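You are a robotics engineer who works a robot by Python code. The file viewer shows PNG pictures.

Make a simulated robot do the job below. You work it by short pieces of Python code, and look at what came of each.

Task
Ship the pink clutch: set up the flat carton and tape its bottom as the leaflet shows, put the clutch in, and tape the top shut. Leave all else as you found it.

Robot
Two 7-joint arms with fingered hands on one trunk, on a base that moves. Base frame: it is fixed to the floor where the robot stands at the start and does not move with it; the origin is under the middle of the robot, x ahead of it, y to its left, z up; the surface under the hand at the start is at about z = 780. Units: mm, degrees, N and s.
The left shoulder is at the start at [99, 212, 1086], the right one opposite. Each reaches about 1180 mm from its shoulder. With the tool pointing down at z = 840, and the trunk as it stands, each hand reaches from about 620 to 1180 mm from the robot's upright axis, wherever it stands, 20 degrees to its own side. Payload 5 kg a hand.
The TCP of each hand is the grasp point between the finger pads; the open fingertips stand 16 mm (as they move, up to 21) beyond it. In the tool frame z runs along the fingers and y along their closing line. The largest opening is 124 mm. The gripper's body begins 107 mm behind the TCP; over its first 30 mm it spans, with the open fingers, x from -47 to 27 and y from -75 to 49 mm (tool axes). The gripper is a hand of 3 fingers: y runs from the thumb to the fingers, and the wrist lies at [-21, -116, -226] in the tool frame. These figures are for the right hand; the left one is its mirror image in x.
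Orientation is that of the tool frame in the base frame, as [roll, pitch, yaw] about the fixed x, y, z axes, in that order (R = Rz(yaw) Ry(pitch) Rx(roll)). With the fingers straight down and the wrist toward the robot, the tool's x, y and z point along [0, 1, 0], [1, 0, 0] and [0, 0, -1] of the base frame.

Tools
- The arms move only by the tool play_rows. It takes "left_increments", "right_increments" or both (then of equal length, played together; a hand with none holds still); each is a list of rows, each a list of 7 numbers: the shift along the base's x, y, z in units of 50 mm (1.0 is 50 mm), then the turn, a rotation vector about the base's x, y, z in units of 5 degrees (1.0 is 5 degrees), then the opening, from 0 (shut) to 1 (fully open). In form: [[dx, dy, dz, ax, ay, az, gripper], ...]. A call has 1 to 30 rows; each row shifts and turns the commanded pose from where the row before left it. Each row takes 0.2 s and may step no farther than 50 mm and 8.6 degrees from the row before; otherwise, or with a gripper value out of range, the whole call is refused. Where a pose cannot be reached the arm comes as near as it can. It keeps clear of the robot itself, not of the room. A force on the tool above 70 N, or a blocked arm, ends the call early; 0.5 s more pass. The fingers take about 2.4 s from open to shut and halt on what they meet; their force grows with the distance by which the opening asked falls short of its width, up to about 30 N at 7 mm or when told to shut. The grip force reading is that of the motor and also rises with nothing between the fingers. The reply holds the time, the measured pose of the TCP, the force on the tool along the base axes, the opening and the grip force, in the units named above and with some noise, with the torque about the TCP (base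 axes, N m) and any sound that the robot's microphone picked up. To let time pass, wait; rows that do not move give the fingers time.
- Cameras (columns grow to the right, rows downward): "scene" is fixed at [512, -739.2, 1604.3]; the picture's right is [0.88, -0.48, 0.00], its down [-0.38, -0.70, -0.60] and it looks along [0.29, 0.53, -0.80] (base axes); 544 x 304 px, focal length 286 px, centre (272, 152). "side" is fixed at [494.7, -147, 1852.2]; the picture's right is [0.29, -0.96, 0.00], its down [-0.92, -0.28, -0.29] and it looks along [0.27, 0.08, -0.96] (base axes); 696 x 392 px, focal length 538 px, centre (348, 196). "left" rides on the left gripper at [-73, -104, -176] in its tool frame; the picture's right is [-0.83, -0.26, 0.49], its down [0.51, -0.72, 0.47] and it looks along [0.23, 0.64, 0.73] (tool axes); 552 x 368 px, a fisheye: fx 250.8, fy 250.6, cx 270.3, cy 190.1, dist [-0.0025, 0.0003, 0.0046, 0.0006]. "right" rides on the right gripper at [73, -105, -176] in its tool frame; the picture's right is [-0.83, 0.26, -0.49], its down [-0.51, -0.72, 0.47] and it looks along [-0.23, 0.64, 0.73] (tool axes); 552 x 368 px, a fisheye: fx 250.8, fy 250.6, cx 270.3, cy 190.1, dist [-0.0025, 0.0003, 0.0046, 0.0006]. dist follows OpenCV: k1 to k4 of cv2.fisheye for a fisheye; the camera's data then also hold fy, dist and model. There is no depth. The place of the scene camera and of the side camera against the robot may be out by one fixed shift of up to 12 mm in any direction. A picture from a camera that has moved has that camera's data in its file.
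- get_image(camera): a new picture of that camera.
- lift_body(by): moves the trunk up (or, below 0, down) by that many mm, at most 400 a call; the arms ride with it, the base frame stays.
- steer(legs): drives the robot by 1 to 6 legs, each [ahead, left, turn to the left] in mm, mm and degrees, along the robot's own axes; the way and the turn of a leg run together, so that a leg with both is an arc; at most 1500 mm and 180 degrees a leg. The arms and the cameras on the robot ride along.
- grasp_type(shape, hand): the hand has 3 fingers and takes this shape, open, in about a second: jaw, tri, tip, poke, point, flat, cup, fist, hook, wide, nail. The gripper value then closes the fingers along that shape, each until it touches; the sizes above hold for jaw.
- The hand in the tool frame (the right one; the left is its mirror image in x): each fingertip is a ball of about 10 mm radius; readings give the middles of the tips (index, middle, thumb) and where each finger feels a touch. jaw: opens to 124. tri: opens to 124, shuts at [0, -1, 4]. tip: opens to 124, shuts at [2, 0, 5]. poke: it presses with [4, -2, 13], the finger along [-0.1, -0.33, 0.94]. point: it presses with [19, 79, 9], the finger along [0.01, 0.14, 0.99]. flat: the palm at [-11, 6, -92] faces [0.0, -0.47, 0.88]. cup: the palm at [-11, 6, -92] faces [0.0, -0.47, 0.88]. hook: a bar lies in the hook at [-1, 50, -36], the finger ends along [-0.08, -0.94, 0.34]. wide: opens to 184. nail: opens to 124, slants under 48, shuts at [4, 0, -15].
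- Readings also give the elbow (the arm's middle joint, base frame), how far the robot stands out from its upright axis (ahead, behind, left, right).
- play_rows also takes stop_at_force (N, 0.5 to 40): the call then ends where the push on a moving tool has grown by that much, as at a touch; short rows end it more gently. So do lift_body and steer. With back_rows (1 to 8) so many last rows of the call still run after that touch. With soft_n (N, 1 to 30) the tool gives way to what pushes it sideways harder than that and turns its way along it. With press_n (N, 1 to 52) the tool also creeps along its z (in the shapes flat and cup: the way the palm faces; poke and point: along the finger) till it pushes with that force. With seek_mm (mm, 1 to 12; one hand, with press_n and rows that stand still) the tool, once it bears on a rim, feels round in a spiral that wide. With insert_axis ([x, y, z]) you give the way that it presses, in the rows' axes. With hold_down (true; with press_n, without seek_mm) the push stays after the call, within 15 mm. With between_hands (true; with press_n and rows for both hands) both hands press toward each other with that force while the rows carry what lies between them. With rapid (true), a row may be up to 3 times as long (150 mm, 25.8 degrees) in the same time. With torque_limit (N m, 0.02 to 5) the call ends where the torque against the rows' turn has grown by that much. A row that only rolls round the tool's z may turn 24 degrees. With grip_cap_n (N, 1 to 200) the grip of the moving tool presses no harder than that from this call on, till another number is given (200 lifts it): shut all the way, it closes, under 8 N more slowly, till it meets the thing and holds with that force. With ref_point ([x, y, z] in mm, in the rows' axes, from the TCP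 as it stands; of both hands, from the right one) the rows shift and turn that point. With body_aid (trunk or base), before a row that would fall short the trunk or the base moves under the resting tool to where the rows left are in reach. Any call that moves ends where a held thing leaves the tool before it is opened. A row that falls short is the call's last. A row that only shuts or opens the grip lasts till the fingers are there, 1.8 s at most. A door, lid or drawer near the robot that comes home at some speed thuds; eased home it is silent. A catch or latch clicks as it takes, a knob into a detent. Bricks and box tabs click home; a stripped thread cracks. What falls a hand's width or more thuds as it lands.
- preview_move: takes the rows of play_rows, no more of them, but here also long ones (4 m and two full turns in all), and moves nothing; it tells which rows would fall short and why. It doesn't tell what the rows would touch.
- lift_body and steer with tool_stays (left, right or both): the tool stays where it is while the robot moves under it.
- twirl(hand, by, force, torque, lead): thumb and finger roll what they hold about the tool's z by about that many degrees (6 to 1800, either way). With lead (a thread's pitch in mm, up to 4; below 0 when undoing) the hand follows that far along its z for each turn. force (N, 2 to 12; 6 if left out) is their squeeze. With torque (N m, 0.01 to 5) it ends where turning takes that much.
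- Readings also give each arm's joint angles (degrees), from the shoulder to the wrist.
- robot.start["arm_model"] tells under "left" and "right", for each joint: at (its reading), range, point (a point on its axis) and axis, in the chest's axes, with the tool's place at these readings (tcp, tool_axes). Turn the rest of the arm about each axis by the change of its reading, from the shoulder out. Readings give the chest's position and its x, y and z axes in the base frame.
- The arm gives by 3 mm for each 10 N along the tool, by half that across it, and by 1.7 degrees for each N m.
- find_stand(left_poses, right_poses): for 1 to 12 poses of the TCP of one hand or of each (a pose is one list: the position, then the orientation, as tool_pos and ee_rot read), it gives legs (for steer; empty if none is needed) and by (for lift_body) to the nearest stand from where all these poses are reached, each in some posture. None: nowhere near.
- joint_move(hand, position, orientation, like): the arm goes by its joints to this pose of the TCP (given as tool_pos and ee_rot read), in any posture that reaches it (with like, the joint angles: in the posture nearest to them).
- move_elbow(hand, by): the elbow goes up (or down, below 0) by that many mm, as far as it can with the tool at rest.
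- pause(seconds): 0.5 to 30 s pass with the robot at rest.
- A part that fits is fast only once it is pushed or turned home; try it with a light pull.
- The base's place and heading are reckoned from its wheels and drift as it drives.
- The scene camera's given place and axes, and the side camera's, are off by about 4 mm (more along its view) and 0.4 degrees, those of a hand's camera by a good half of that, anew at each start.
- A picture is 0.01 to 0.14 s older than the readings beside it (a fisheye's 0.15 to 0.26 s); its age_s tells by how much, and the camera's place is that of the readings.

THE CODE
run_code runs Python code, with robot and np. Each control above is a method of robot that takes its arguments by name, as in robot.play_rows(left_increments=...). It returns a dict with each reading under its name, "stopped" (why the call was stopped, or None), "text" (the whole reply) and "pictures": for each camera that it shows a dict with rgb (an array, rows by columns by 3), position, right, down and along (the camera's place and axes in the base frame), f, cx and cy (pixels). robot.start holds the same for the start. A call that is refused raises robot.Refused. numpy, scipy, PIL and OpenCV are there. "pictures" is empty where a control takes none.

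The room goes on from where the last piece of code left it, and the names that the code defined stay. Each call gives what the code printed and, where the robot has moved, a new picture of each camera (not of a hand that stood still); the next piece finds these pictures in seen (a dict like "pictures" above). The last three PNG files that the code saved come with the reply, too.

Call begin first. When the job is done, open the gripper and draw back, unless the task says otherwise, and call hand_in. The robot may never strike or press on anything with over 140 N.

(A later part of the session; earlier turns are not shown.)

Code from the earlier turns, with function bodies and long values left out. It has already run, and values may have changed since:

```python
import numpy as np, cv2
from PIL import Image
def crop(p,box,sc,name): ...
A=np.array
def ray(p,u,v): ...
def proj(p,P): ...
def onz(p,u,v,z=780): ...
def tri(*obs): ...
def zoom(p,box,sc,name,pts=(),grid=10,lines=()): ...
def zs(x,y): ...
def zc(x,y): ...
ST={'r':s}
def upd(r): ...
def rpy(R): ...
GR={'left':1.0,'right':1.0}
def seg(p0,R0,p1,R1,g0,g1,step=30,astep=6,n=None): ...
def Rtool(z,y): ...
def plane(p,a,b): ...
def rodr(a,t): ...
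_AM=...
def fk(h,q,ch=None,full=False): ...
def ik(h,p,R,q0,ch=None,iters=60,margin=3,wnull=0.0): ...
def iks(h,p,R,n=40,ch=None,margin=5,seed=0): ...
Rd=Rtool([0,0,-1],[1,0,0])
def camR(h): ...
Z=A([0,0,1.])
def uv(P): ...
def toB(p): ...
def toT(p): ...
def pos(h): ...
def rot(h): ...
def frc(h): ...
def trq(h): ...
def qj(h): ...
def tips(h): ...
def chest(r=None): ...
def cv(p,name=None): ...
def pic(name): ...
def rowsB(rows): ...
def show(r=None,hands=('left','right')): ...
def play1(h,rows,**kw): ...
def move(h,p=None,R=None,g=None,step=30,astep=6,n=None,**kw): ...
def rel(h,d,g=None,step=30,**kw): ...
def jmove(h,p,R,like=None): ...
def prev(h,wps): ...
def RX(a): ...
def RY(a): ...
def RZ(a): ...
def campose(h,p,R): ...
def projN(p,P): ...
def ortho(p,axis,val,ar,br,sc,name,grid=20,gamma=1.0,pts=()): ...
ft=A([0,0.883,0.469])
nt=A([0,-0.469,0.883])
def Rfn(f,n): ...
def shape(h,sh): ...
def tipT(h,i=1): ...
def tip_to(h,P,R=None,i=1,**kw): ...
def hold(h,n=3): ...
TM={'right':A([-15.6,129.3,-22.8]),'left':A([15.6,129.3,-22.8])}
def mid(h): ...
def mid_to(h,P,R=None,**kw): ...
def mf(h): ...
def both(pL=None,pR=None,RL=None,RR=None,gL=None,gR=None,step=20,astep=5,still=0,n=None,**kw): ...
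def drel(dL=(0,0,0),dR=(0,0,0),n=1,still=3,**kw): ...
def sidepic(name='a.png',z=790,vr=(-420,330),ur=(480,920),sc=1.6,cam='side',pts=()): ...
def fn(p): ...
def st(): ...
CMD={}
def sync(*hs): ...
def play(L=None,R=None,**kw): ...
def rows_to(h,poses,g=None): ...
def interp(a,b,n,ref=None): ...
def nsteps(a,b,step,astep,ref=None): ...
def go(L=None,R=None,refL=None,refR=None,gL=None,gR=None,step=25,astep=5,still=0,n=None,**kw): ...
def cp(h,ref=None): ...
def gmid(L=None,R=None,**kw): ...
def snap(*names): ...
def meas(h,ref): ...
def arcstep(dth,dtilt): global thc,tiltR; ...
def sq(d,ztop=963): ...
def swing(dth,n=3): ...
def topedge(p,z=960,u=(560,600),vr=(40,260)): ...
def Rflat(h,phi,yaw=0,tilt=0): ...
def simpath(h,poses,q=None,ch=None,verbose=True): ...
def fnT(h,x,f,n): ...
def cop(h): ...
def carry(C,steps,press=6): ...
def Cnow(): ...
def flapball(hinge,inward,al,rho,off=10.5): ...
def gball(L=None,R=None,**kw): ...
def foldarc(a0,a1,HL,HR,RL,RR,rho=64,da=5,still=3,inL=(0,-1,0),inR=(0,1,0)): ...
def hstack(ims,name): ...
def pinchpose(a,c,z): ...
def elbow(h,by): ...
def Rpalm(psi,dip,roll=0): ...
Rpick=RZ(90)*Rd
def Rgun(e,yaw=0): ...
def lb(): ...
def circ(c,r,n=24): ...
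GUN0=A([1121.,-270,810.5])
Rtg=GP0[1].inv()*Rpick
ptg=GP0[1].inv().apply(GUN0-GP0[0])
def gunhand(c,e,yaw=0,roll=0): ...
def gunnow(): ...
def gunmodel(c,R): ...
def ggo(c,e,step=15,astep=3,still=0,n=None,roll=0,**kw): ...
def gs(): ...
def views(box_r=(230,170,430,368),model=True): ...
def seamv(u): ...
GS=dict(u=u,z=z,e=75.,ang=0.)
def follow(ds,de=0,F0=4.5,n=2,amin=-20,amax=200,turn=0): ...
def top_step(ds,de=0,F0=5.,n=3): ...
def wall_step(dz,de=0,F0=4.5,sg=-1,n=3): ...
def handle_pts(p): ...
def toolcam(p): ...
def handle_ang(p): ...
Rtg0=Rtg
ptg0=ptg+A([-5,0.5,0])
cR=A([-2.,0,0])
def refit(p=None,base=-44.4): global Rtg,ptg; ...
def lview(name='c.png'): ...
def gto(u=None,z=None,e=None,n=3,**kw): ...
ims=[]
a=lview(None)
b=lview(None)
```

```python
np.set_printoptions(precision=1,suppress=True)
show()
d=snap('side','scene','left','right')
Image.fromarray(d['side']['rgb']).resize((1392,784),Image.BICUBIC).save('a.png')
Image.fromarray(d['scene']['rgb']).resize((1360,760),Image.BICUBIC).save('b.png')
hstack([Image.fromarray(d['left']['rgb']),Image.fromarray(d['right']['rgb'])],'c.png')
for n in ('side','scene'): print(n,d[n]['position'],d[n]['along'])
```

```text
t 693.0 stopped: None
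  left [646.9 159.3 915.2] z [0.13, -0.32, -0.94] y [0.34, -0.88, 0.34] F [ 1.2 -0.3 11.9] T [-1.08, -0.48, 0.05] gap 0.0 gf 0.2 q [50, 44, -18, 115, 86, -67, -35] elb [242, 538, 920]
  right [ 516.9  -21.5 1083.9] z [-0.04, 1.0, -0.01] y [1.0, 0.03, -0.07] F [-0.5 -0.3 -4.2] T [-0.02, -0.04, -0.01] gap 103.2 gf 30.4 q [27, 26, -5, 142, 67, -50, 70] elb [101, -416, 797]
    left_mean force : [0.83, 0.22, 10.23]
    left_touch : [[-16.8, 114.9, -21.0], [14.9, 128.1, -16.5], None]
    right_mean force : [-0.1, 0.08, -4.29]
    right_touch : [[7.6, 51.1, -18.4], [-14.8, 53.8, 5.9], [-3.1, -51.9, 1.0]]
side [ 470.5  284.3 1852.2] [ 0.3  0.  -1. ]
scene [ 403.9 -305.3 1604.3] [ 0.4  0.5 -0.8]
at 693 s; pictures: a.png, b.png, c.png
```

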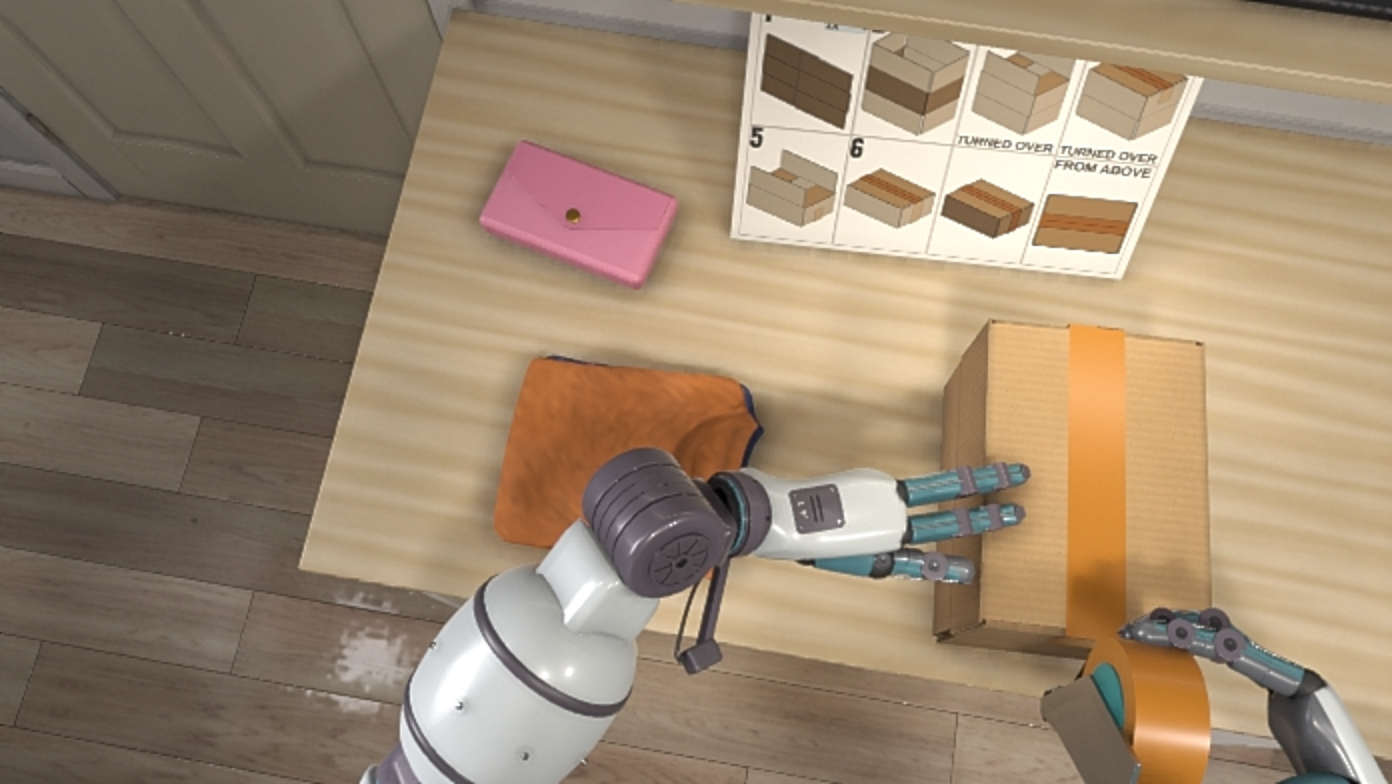

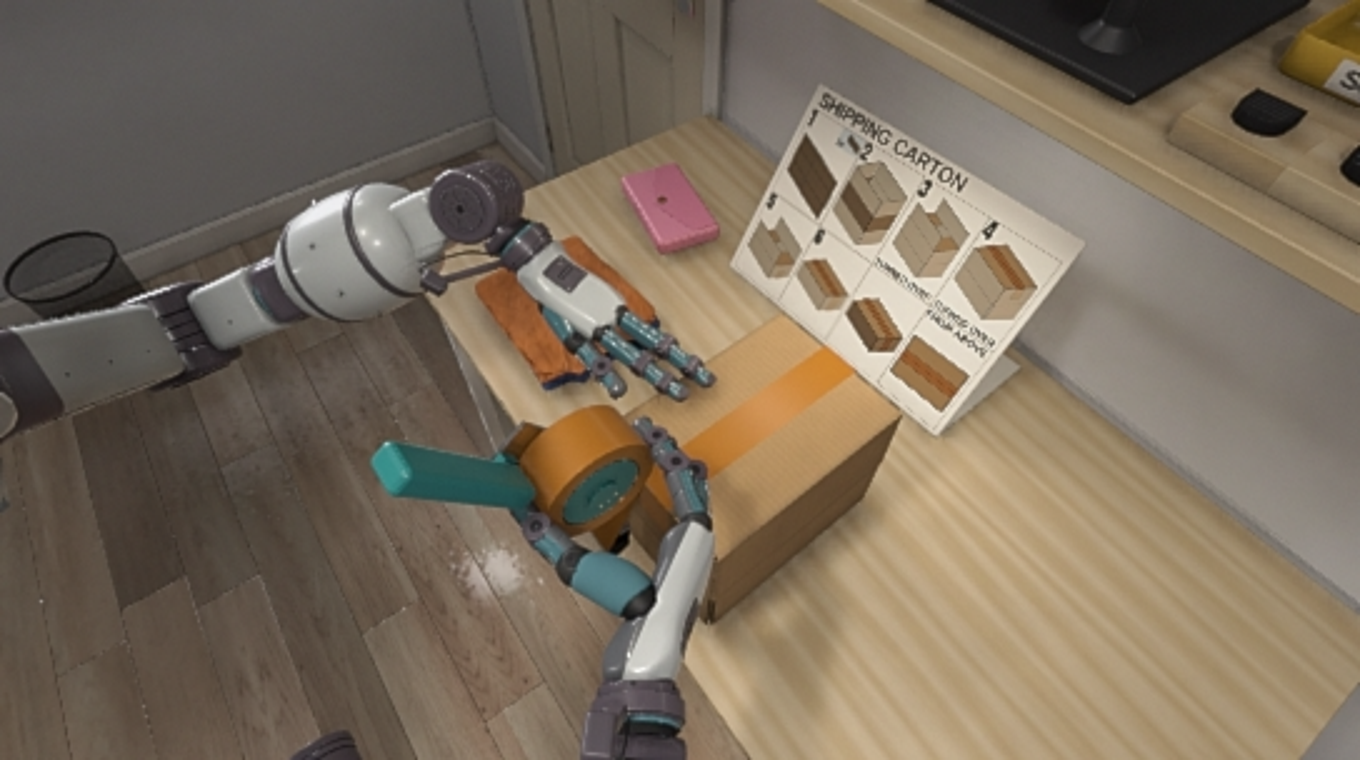

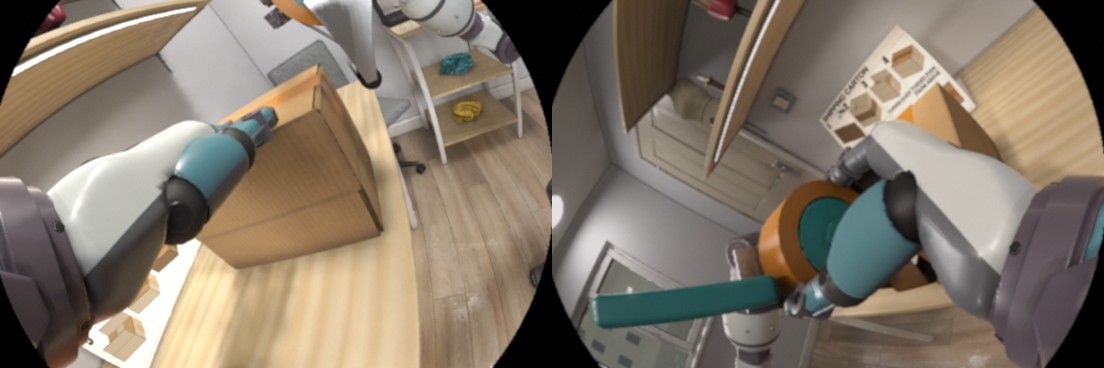

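```python
zoom(d['side'],(360,0,610,145),5.5,'a.png',grid=0)
print(GR)
sync()
gmid(L=(cp('left',TM['left'])+[0,0,12],None),n=3,still=2); st()
gmid(L=(cp('left',TM['left'])+[0,60,60],None),still=1); st()
Rh=Rpick*Rtg.inv(); ph=GUN0-Rh.apply(ptg); print('home hand',ph,(Rh*Rd.inv()).as_euler('xyz',degrees=True))
print(Rtg.as_euler('xyz',degrees=True),ptg,Rtg0.as_euler('xyz',degrees=True),ptg0,cR)
w=[gunhand([520,-60,1010],110),gunhand([650,-250,1000],95),gunhand([860,-300,950],90),(A([940,-300,960.]),RZ(40)*Rd),(A([985,-225,900.]),RZ(45)*Rd),(ph+[0,0,50],Rh),(ph,Rh)]
ps=[];a=CMD['right']
for b in w:
    ps+=interp(a,b,3); a=b
o=simpath('right',ps)
p=pic('side'); zoom(p,(440,130,696,392),4,'b.png',grid=0)
```

```text
{'left': 1.0, 'right': 0.0}
L [702.6  58.3 984.5] F[ 1.1 -0.2  4.2] tip[ 14.8 103.6 -77.4] tch - [ 15. 104. -69.] - | R [ 646.1  -39.6 1059.4] F[ 0.6  0.1 -4.3] tip[-16.5  55.2 -22.4] tch [  8.  36. -39.] [-15.  51. -20.] [ -4. -46.  26.] 
L [ 702.7  118.8 1041.8] F[-0.1  0.3  0.5] tip[ 14.7 103.8 -82.5] tch - - - | R [ 645.8  -39.3 1059.6] F[-0.1 -0.1 -4.5] tip[-16.5  55.2 -22.4] tch [  8.  37. -41.] [-15.  51. -20.] [ -4. -46.  25.] 
home hand [1012.2 -208.1  816. ] [-0.2  0.1 51.2]
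[ -0.2   0.1 -38.8] [-123.5   20.     5.9] [ -0.2   0.1 -34.8] [-124.6   11.4    5.9] [-2.  0.  0.]
r [ 525.  -36. 1100.] q [ 30.  27.  -3. 141.  70. -54.  77.] e 6.4 elb [ 128. -428.  805.] wr [ 422. -268. 1095.]
r [ 533.  -51. 1117.] q [ 34.  29.  -1. 141.  71. -58.  84.] e 6.9 elb [ 151. -445.  817.] wr [ 428. -282. 1122.]
r [ 541.  -65. 1133.] q [ 37.  32.   0. 141.  72. -62.  92.] e 5.4 elb [ 173. -462.  832.] wr [ 433. -294. 1150.]
r [ 595. -129. 1127.] q [ 39.  36.   4. 133.  80. -64.  90.] e 0.2 elb [ 183. -493.  857.] wr [ 481. -355. 1155.]
r [ 648. -192. 1120.] q [ 43.  39.   6. 122.  88. -67.  85.] e 0.1 elb [ 204. -516.  882.] wr [ 537. -418. 1158.]
r [ 702. -255. 1114.] q [ 49.  42.   5. 110.  94. -72.  81.] e 0.1 elb [ 233. -532.  910.] wr [ 595. -481. 1161.]
r [ 775. -272. 1095.] q [ 57.  40.  -1.  97.  94. -73.  76.] e 0.0 elb [ 286. -516.  925.] wr [ 669. -498. 1146.]
r [ 849. -289. 1077.] q [ 66.  37.  -6.  82.  93. -75.  70.] e 0.1 elb [ 341. -495.  948.] wr [ 744. -515. 1131.]
r [ 922. -305. 1059.] q [ 76.  33. -11.  64.  92. -77.  62.] e 0.2 elb [ 400. -466.  986.] wr [ 819. -531. 1115.]
r [ 928. -304. 1026.] q [ 87.  32. -19.  52.  85. -85.  25.] e 0.1 elb [ 447. -452. 1047.] wr [ 872. -518. 1151.]
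r [ 934. -302.  993.] q [ 91.  31. -28.  53.  77. -84.  -4.] e 0.0 elb [ 462. -445. 1069.] wr [ 889. -464. 1184.]
r [ 940. -300.  960.] q [ 89.  34. -35.  66.  67. -77. -26.] e 0.0 elb [ 447. -458. 1055.] wr [ 865. -391. 1185.]
r [ 955. -275.  940.] q [ 89.  31. -36.  62.  66. -75. -28.] e 0.0 elb [ 460. -436. 1053.] wr [ 883. -368. 1165.]
r [ 970. -250.  920.] q [ 90.  28. -37.  58.  66. -73. -31.] e 0.0 elb [ 472. -412. 1052.] wr [ 900. -345. 1145.]
r [ 985. -225.  900.] q [ 91.  24. -38.  52.  66. -72. -34.] e 0.0 elb [ 486. -385. 1054.] wr [ 918. -322. 1125.]
r [ 994. -219.  889.] q [ 92.  22. -38.  48.  67. -71. -39.] e 0.0 elb [ 494. -370. 1059.] wr [ 931. -318. 1114.]
r [1003. -214.  877.] q [ 94.  20. -38.  42.  68. -70. -44.] e 0.0 elb [ 503. -353. 1067.] wr [ 943. -315. 1103.]
r [1012. -208.  866.] q [ 96.  18. -38.  36.  69. -69. -49.] e 0.0 elb [ 513. -333. 1078.] wr [ 956. -311. 1092.]
r [1012. -208.  849.] q [ 95.  17. -38.  35.  69. -68. -50.] e 0.3 elb [ 513. -329. 1074.] wr [ 955. -311. 1075.]
r [1012. -208.  833.] q [ 95.  16. -38.  33.  69. -67. -52.] e 0.0 elb [ 513. -324. 1070.] wr [ 956. -311. 1058.]
r [1012. -208.  816.] q [ 94.  16. -38.  31.  69. -66. -53.] e 0.0 elb [ 514. -318. 1068.] wr [ 956. -311. 1042.]
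at 696 s; pictures: scene, left, side, a.png, b.png
```

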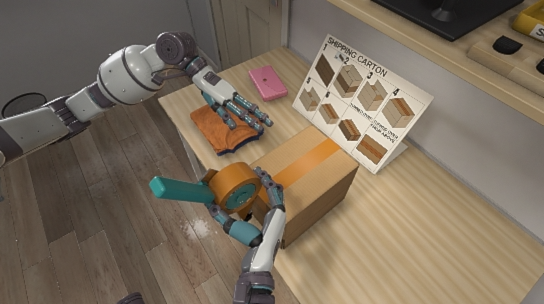

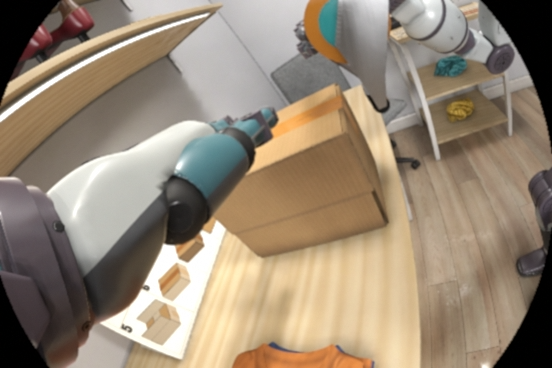

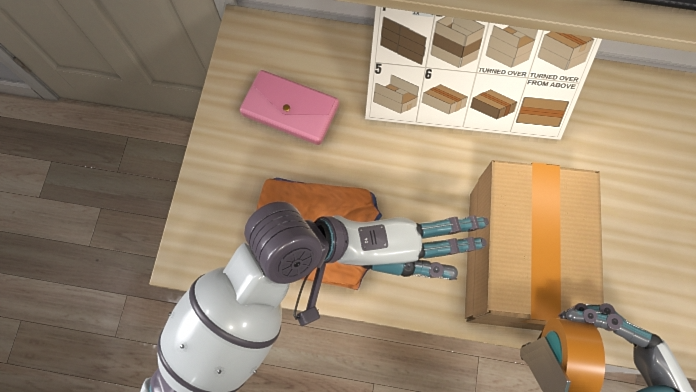

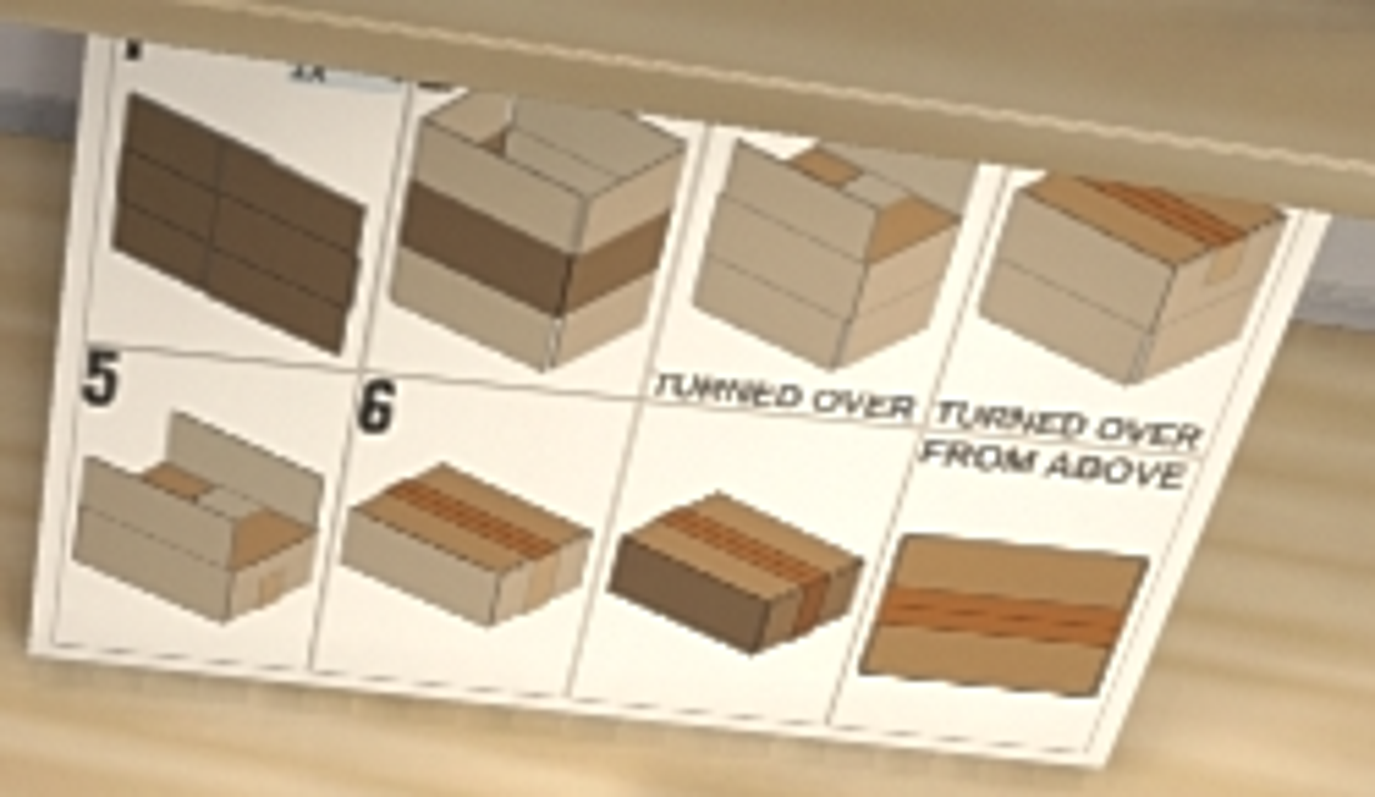

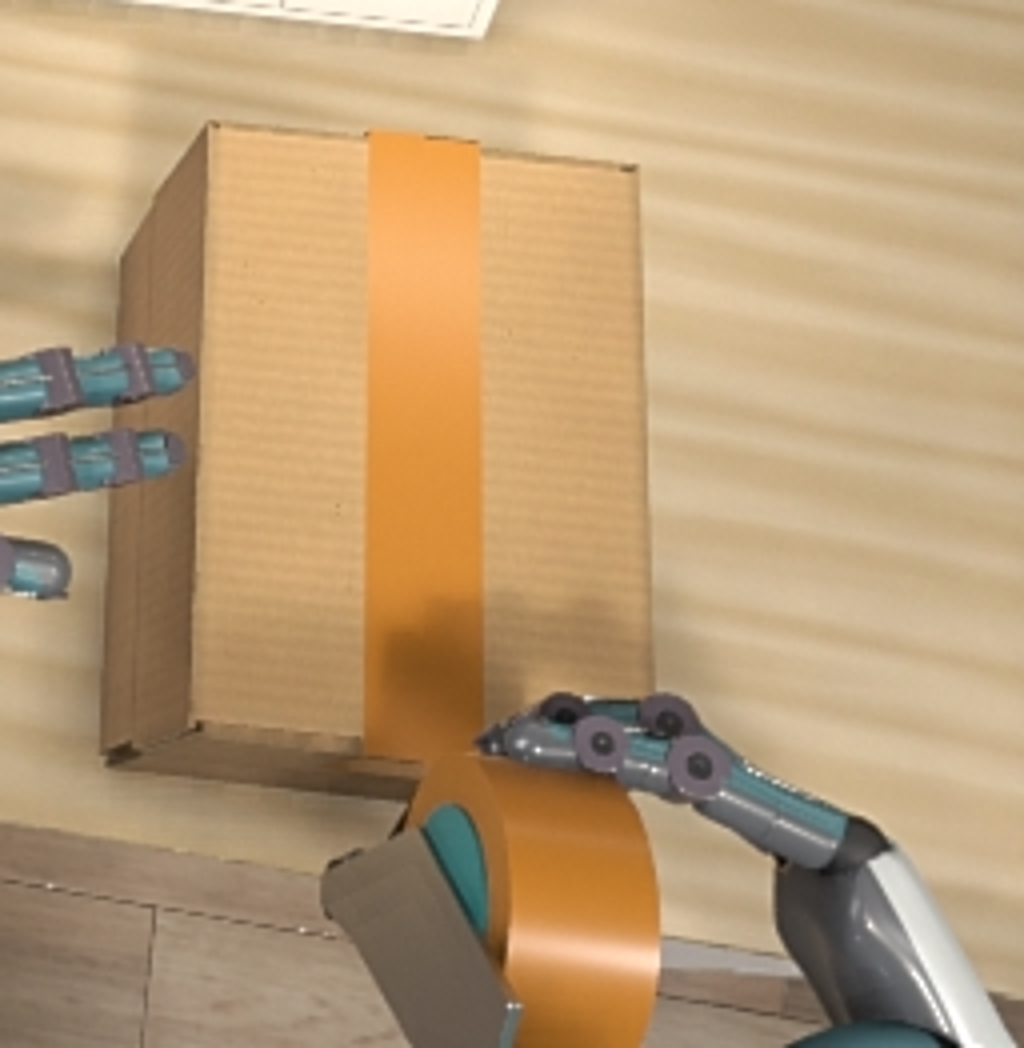

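```python
def gg(c,e,**kw):
    p,R=gunhand(c,e); return go(R=(A(c,float),R),refR=ptg,**kw)
gg([532,-90,985],122,step=20); gs()
gg([545,-190,1005],116,step=20); gs()
gg([650,-260,1000],100,step=25); gs()
gg([860,-300,950],90,step=25); gs()
go(R=([940,-300,960],RZ(40)*Rd),step=25,astep=4); show(hands=['right'])
go(R=([985,-225,900],RZ(45)*Rd),step=25,astep=4); 
go(R=(ph+[0,0,30],Rh),step=15,astep=3,still=3); show(hands=['right'])
p=pic('right'); print(handle_ang(p))
d=snap('side','scene'); zoom(d['scene'],(330,130,544,304),5,'a.png',lines=gunmodel(*gunnow()))
```

```text
roller [534.1 -90.7 985.5] e 122.0 F [-0.8 -0.1  0.3] Troller [-0.03, -0.16, 0.01] | L [ 702.5  118.5 1041.9] [-0.3  1.3  0.3] q [26, 31, 6, 141, 77, -52, 72]  
roller [ 546.5 -190.3 1005.3] e 115.9 F [ 0.1 -0.2  0.2] Troller [-0.02, -0.02, 0.02] | L [ 702.7  118.4 1041.8] [0.5 0.5 0.9] q [27, 38, 17, 134, 93, -58, 71]  
roller [ 650.  -260.4  998.8] e 100.0 F [-0.7  0.6 -0.4] Troller [-0.13, -0.09, 0.0] | L [ 702.4  118.8 1041.9] [ 0.  -0.7 -0.6] q [46, 45, 5, 110, 98, -66, 76]  
roller [ 859.2 -298.8  950.2] e 89.6 F [ 0.3 -0.5 -0.2] Troller [0.03, -0.03, -0.06] | L [ 702.4  118.6 1042. ] [0.1 0.1 0.6] q [77, 34, -13, 64, 94, -76, 62]  
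t 709.4 stopped: None
  right [ 940.1 -297.6  958.3] z [-0.0, 0.01, -1.0] y [0.76, 0.64, 0.0] F [-0.2 -0.2 -3.2] T [0.06, -0.03, 0.0] gap 104.4 gf 29.8 q [90, 34, -37, 66, 68, -76, -26] elb [446, -460, 1058]
    right_touch : [[7.5, 51.6, -18.3], [-14.5, 53.7, 5.5], [-1.2, -51.3, -0.2]]
t 713.3 stopped: None
  right [1012.6 -206.3  845.2] z [-0.0, -0.0, -1.0] y [0.63, 0.78, -0.0] F [-0.6 -0.1 -4.9] T [0.06, -0.08, -0.01] gap 103.1 gf 29.6 q [95, 17, -39, 34, 69, -68, -50] elb [513, -326, 1076]
    left_mean force : [-0.29, -0.08, 0.18]
    right_mean force : [0.07, -0.08, -4.42]
    right_touch : [[8.2, 52.2, 6.5], [-14.7, 54.5, 6.7], [-2.2, -51.3, 1.4]]
(np.float64(-48.13428010820815), np.float64(-37.80860470356291))
at 713 s; pictures: scene, right, side, a.png
```

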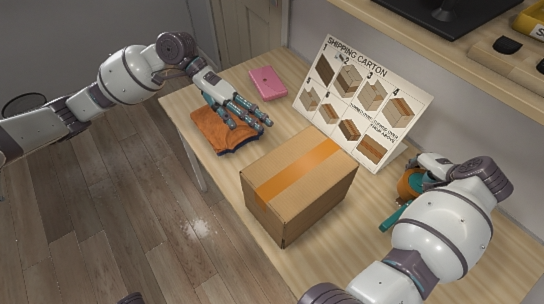

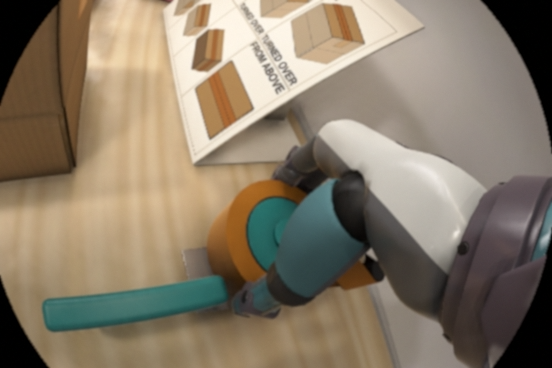

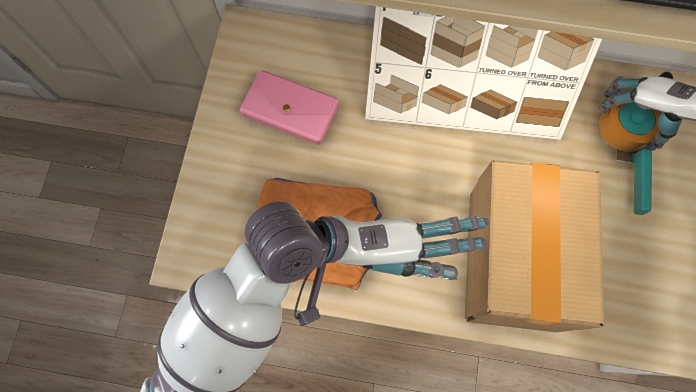

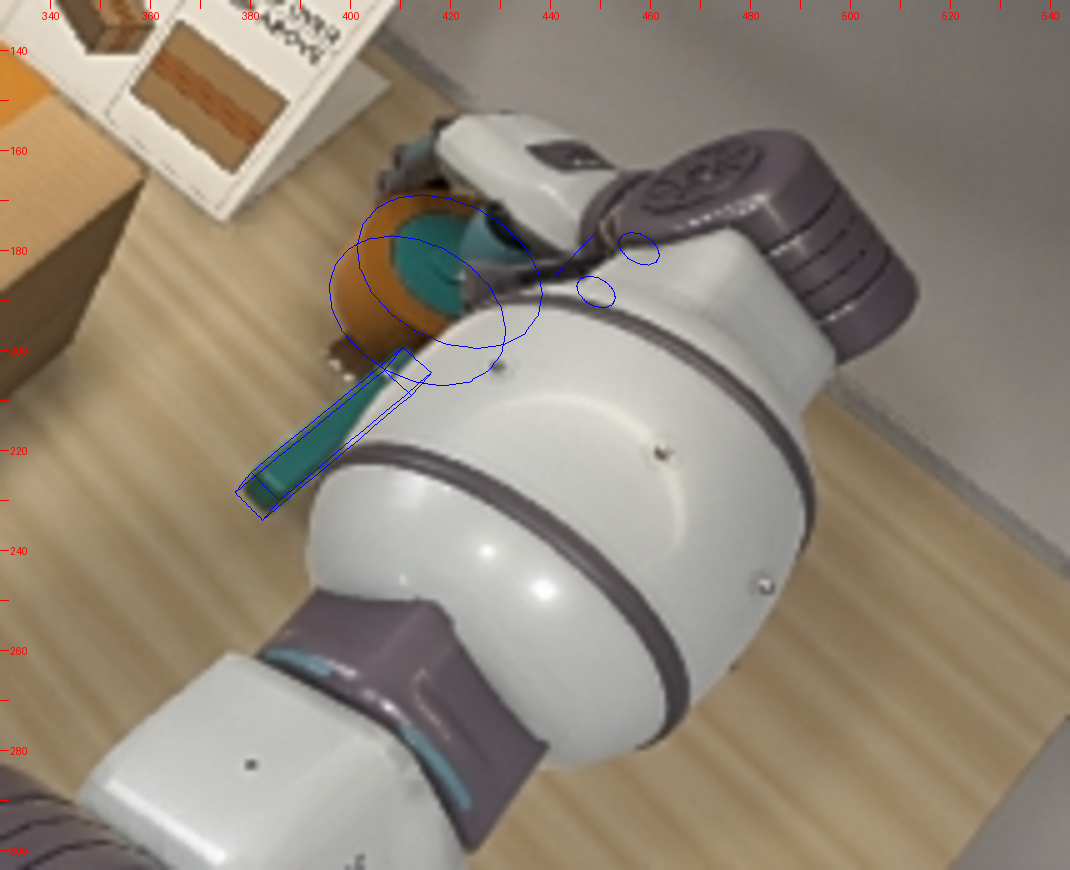

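```python
go(R=(ph+[0,0,6],Rh),step=8,still=3); print(pos('right'),mf('right'))
for k in range(6):
    go(R=(cp('right')-[0,0,1.5],None),n=1,still=3); print(pos('right'),mf('right'),trq('right').round(2))
    if mf('right')[2]>-0.8: break
PUT=(cp('right').copy(),CMD['right'][1])
go(R=(None,None),gR=1.0,n=1,still=6); show(hands=['right'])
go(R=(cp('right')+[0,0,75],None),step=15,still=2); show(hands=['right'])
d=snap('side','right'); zoom(d['side'],(560,50,696,240),5,'a.png',lines=gunmodel(GUN0,Rpick))
```

```text
[1012.7 -205.4  823.1] [-0.1 -0.3 -4.2]
[1012.9 -207.4  822.1] [ 0.2 -0.1 -4. ] [ 0. -0.  0.]
[1013.7 -207.2  820.6] [ 0.1  0.1 -4.3] [ 0.  -0.   0.1]
[1014.4 -206.7  818.9] [ 0.1 -0.3 -3.7] [ 0.  -0.1  0. ]
[1013.9 -205.8  817.9] [-0.2  0.2 -2.7] [-0. -0. -0.]
[1014.1 -205.6  817.6] [-0.1  0.6 -0.9] [-0.1  0.   0. ]
[1012.9 -204.1  817. ] [1.1 0.4 2.7] [-0.3  0.1 -0. ]
t 727.7 stopped: None
  right [1013.  -204.2  817.2] z [-0.0, -0.02, -1.0] y [0.63, 0.78, -0.01] F [-0.5 -0.  -0.6] T [0.02, -0.0, 0.01] gap 116.8 gf 0.0 q [95, 15, -38, 30, 69, -66, -53] elb [517, -314, 1068]
    left_mean force : [-0.12, 0.04, -0.04]
    right_mean force : [-0.01, 0.08, -0.09]
t 729.3 stopped: None
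  right [1014.6 -207.6  888.9] z [-0.0, -0.01, -1.0] y [0.63, 0.78, -0.01] F [-0.  -0.2  0.6] T [-0.0, -0.01, -0.02] gap 116.8 gf 0.1 q [97, 18, -38, 37, 68, -71, -48] elb [519, -334, 1088]
    left_mean force : [0.37, -0.16, 0.04]
    right_mean force : [-0.65, 0.04, 0.36]
at 730 s; pictures: scene, right, side, a.png
```

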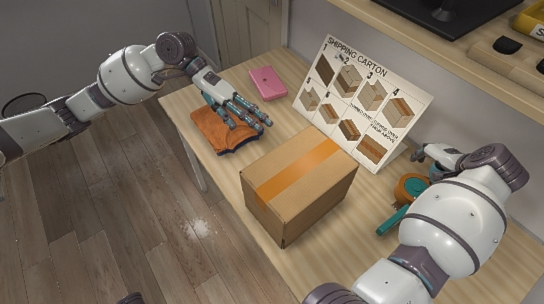

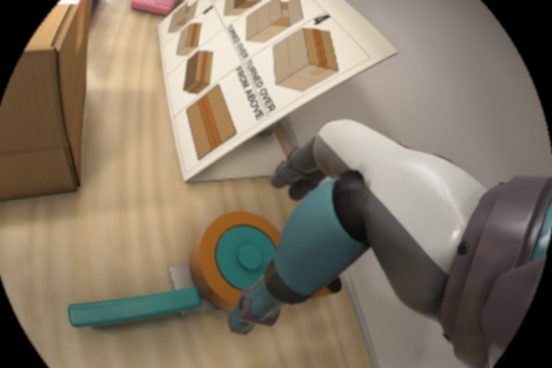

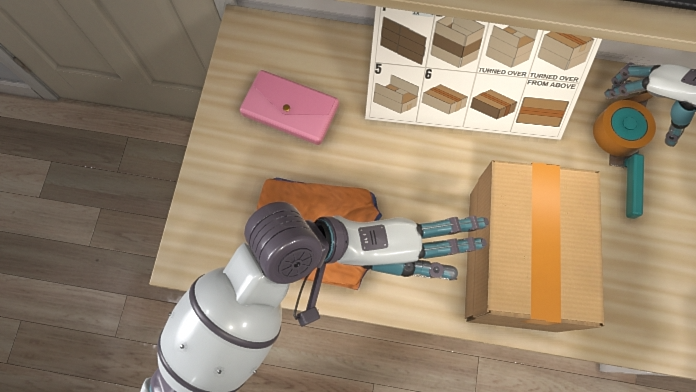

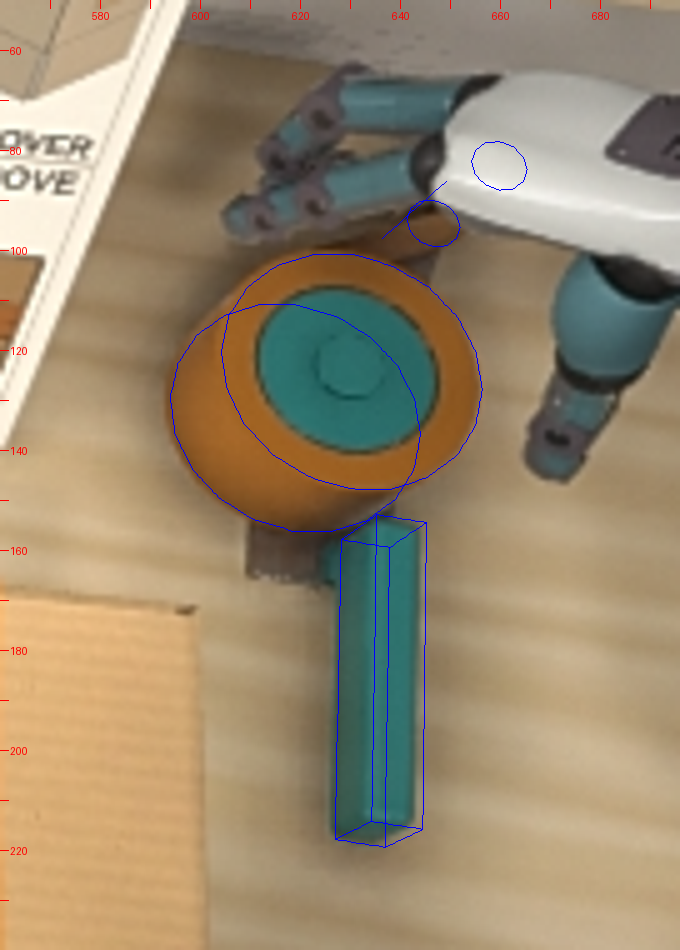

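```python
go(R=([900,-300,1000],RZ(50)*Rd),step=25,still=1)
go(R=([760,-330,1000],RZ(70)*Rd),step=25,still=1)
shape('right','flat'); sync(); show()
d=snap('side','scene')
hstack([ortho(d['side'],'z',975,(-140,120),(540,880),2.6,None),ortho(d['scene'],'z',975,(-140,120),(540,880),2.6,None)],'a.png')
print(ft,nt)
for h,sg in(('left',1),('right',-1)):
    R=Rflat(h,4,1.7,2); P=A([709,-13+sg*135,1020.]); a=CMD[h]; b=(P-R.apply(TM[h]),R); c=(b[0]-[0,0,127],R)
    simpath(h,interp(a,b,5,TM[h])+interp(b,c,2))
    print(h,'tips flat',ST['r'][h+'_fingertips'],[fn(t) for t in ST['r'][h+'_fingertips']])
```

```text
t 737.1 stopped: None
  left [645.3 219.3 979.6] z [0.11, -0.28, -0.95] y [0.35, -0.89, 0.3] F [-0.1  0.3  0.3] T [-0.0, -0.01, 0.0] gap 0.0 gf 0.0 q [54, 49, -13, 114, 92, -74, -34] elb [249, 570, 956]
  right [ 758.9 -329.  1000.7] z [0.0, 0.0, -1.0] y [0.34, 0.94, 0.0] F [-0.4 -0.5 -0.5] T [0.01, -0.04, 0.01] gap 118.9 gf 0.1 q [78, 48, -28, 89, 88, -91, -43] elb [352, -551, 1038]
[0.  0.9 0.5] [ 0.  -0.5  0.9]
l [592. 179. 999.] q [ 53.  52. -14. 125.  82. -72.  10.] e 0.3 elb [232. 585. 968.] wr [ 540.  349. 1181.]
l [ 573.  126. 1038.] q [ 61.  49. -20. 131.  74. -83.  54.] e 0.3 elb [279. 565. 973.] wr [ 517.  289. 1225.]
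l [ 593.   76. 1081.] q [ 72.  40. -25. 128.  72. -97.  92.] e 0.0 elb [358. 511. 981.] wr [ 539.  233. 1274.]
l [ 648.   46. 1115.] q [  80.   32.  -28.  119.   75. -108.  123.] e 0.0 elb [421. 453. 998.] wr [ 599.  198. 1313.]
l [ 719.   45. 1127.] q [  85.   27.  -28.  106.   78. -112.  149.] e 0.0 elb [ 454.  418. 1018.] wr [ 680.  196. 1328.]
l [ 719.   45. 1064.] q [  79.   29.  -29.  107.   75. -108.  146.] e 0.0 elb [427. 427. 983.] wr [ 680.  196. 1264.]
l [ 719.   45. 1000.] q [  74.   30.  -31.  107.   71. -103.  143.] e 0.0 elb [400. 434. 953.] wr [ 680.  196. 1201.]
left tips flat [[-16.4, 119.3, -29.6], [14.7, 130.4, -24.2], [-52.1, 68.7, -57.7]] [array([-16.4,  91.5, -82.1]), array([ 14.7, 103.8, -82.5]), array([-52.1,  33.6, -83.2])]
r [ 687. -275. 1019.] q [ 74.  51. -27. 103.  87. -91.  -2.] e 0.0 elb [ 324. -571. 1035.] wr [ 676. -399. 1241.]
r [ 646. -206. 1051.] q [ 76.  50. -28. 111.  85. -94.  40.] e 0.0 elb [ 334. -564. 1037.] wr [ 640. -340. 1267.]
r [ 643. -139. 1086.] q [  81.   45.  -31.  113.   84. -100.   79.] e 0.0 elb [ 373. -534. 1039.] wr [ 633. -283. 1295.]
r [ 671.  -90. 1115.] q [  85.   39.  -33.  110.   85. -105.  114.] e 0.0 elb [ 413. -496. 1045.] wr [ 652. -241. 1318.]
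r [ 715.  -71. 1127.] q [  88.   35.  -33.  105.   86. -107.  145.] e 0.0 elb [ 438. -465. 1049.] wr [ 684. -224. 1328.]
r [ 715.  -71. 1064.] q [  82.   36.  -34.  106.   82. -103.  142.] e 0.0 elb [ 414. -473. 1017.] wr [ 684. -224. 1264.]
r [ 715.  -71. 1000.] q [ 77.  37. -35. 106.  79. -99. 139.] e 0.0 elb [ 391. -478.  988.] wr [ 684. -224. 1201.]
right tips flat [[16.1, 114.2, -24.8], [-16.4, 127.2, -19.6], [59.5, 63.4, -53.9]] [array([ 16.1,  89.2, -75.5]), array([-16.4, 103.1, -77. ]), array([ 59.5,  30.7, -77.3])]
at 737 s; pictures: scene, right, side, a.png
```

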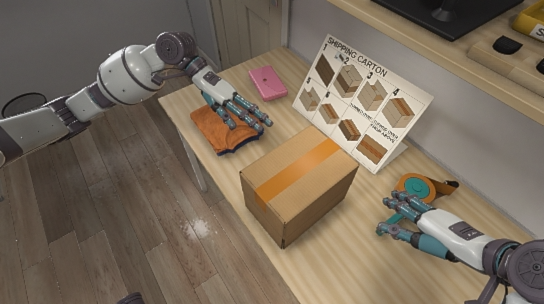

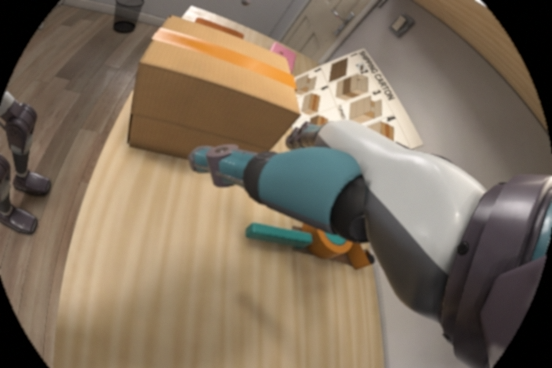

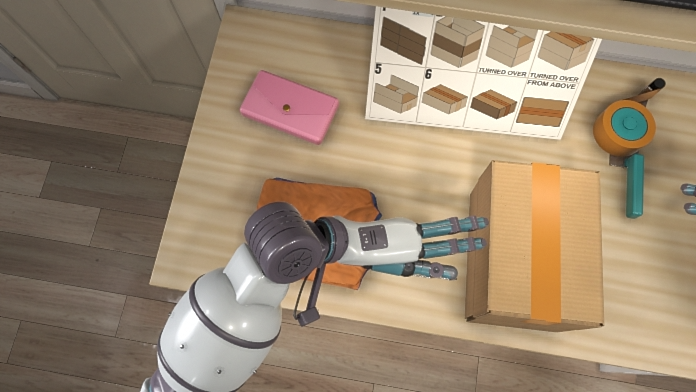

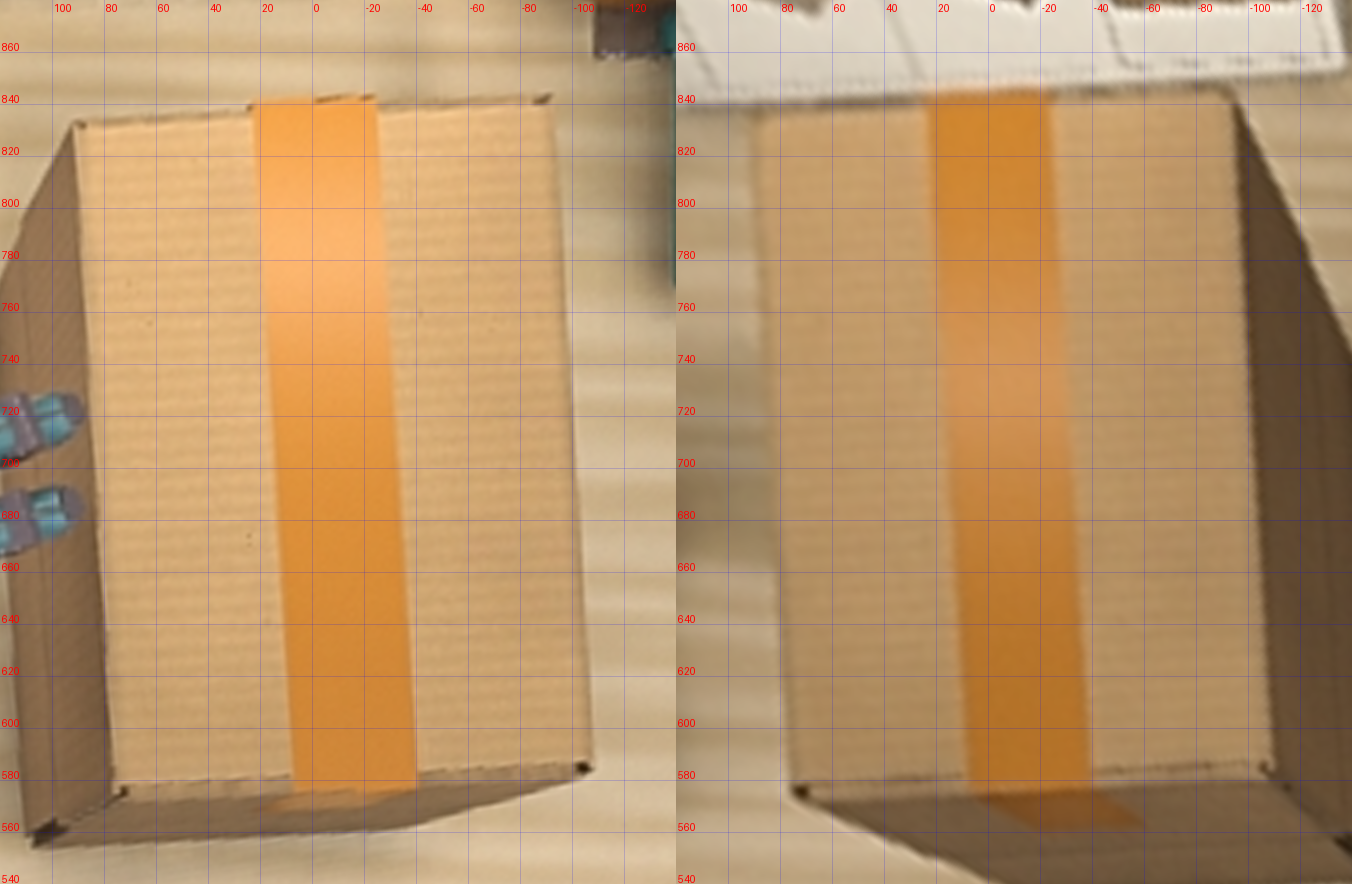

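```python
print(_AM['left']['rng'].tolist())
CY=3.4; CC=A([708,-8.,0]); eu=RZ(CY).apply([1,0,0]); ev=RZ(CY).apply([0,1,0])
RL=Rflat('left',4,CY,2); RR=Rflat('right',4,CY,2)
gmid(L=(CC-8*eu+165*ev+Z*1010,RL),R=(CC-8*eu-165*ev+Z*1010,RR),step=25,astep=6,still=1); show()
shape('left','flat'); sync('left')
gmid(L=(CC-10*eu+118*ev+Z*896,RL),R=(CC-10*eu-118*ev+Z*896,RR),step=20,still=3); st(); show()
d=snap('side','scene'); zoom(d['scene'],(190,40,440,290),4,'a.png')
```

```text
[[-66.0, 170.0], [-23.0, 147.0], [-147.0, 147.0], [2.0, 144.0], [-164.0, 164.0], [-115.0, 115.0], [-172.0, 172.0]]
t 743.3 stopped: None
  left [ 702.5   81.4 1118. ] z [0.08, -0.89, -0.44] y [0.04, 0.44, -0.89] F [ 0.3 -0.1 -1. ] T [0.04, -0.01, 0.03] gap 0.0 gf 0.0 q [88, 40, -38, 110, 87, -101, 151] elb [420, 503, 1066]
  right [ 713.5  -95.3 1117.5] z [-0.02, 0.9, -0.44] y [0.08, -0.43, -0.9] F [-0.7 -0.1  0. ] T [0.03, -0.01, -0.01] gap 118.9 gf 0.1 q [91, 42, -40, 104, 91, -100, 142] elb [423, -511, 1083]
L [691.1 107.5 895. ] F[ 0.4 -0.1 -0.1] tip[ 14.7 103.8 -82.5] tch - - - | R [ 705.2 -126.9  895.6] F[ 0.  -0.2 -0.2] tip[-15.7 104.5 -82.7] tch - - - 
t 746.3 stopped: None
  left [ 704.    31.5 1002.4] z [0.08, -0.9, -0.43] y [0.04, 0.44, -0.9] F [0.  0.3 0.5] T [-0.01, 0.0, -0.01] gap 0.0 gf 0.0 q [80, 38, -43, 110, 78, -92, 150] elb [401, 485, 1009]
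  right [ 709.   -49.2 1002.5] z [-0.02, 0.9, -0.44] y [0.09, -0.44, -0.9] F [-0.2 -0.7  0.5] T [0.03, 0.02, 0.02] gap 118.9 gf 0.1 q [82, 40, -44, 106, 83, -93, 140] elb [402, -493, 1024]
    left_mean force : [0.45, -0.01, -0.1]
    right_mean force : [0.06, -0.19, -0.19]
at 746 s; pictures: scene, right, left, side, a.png
```

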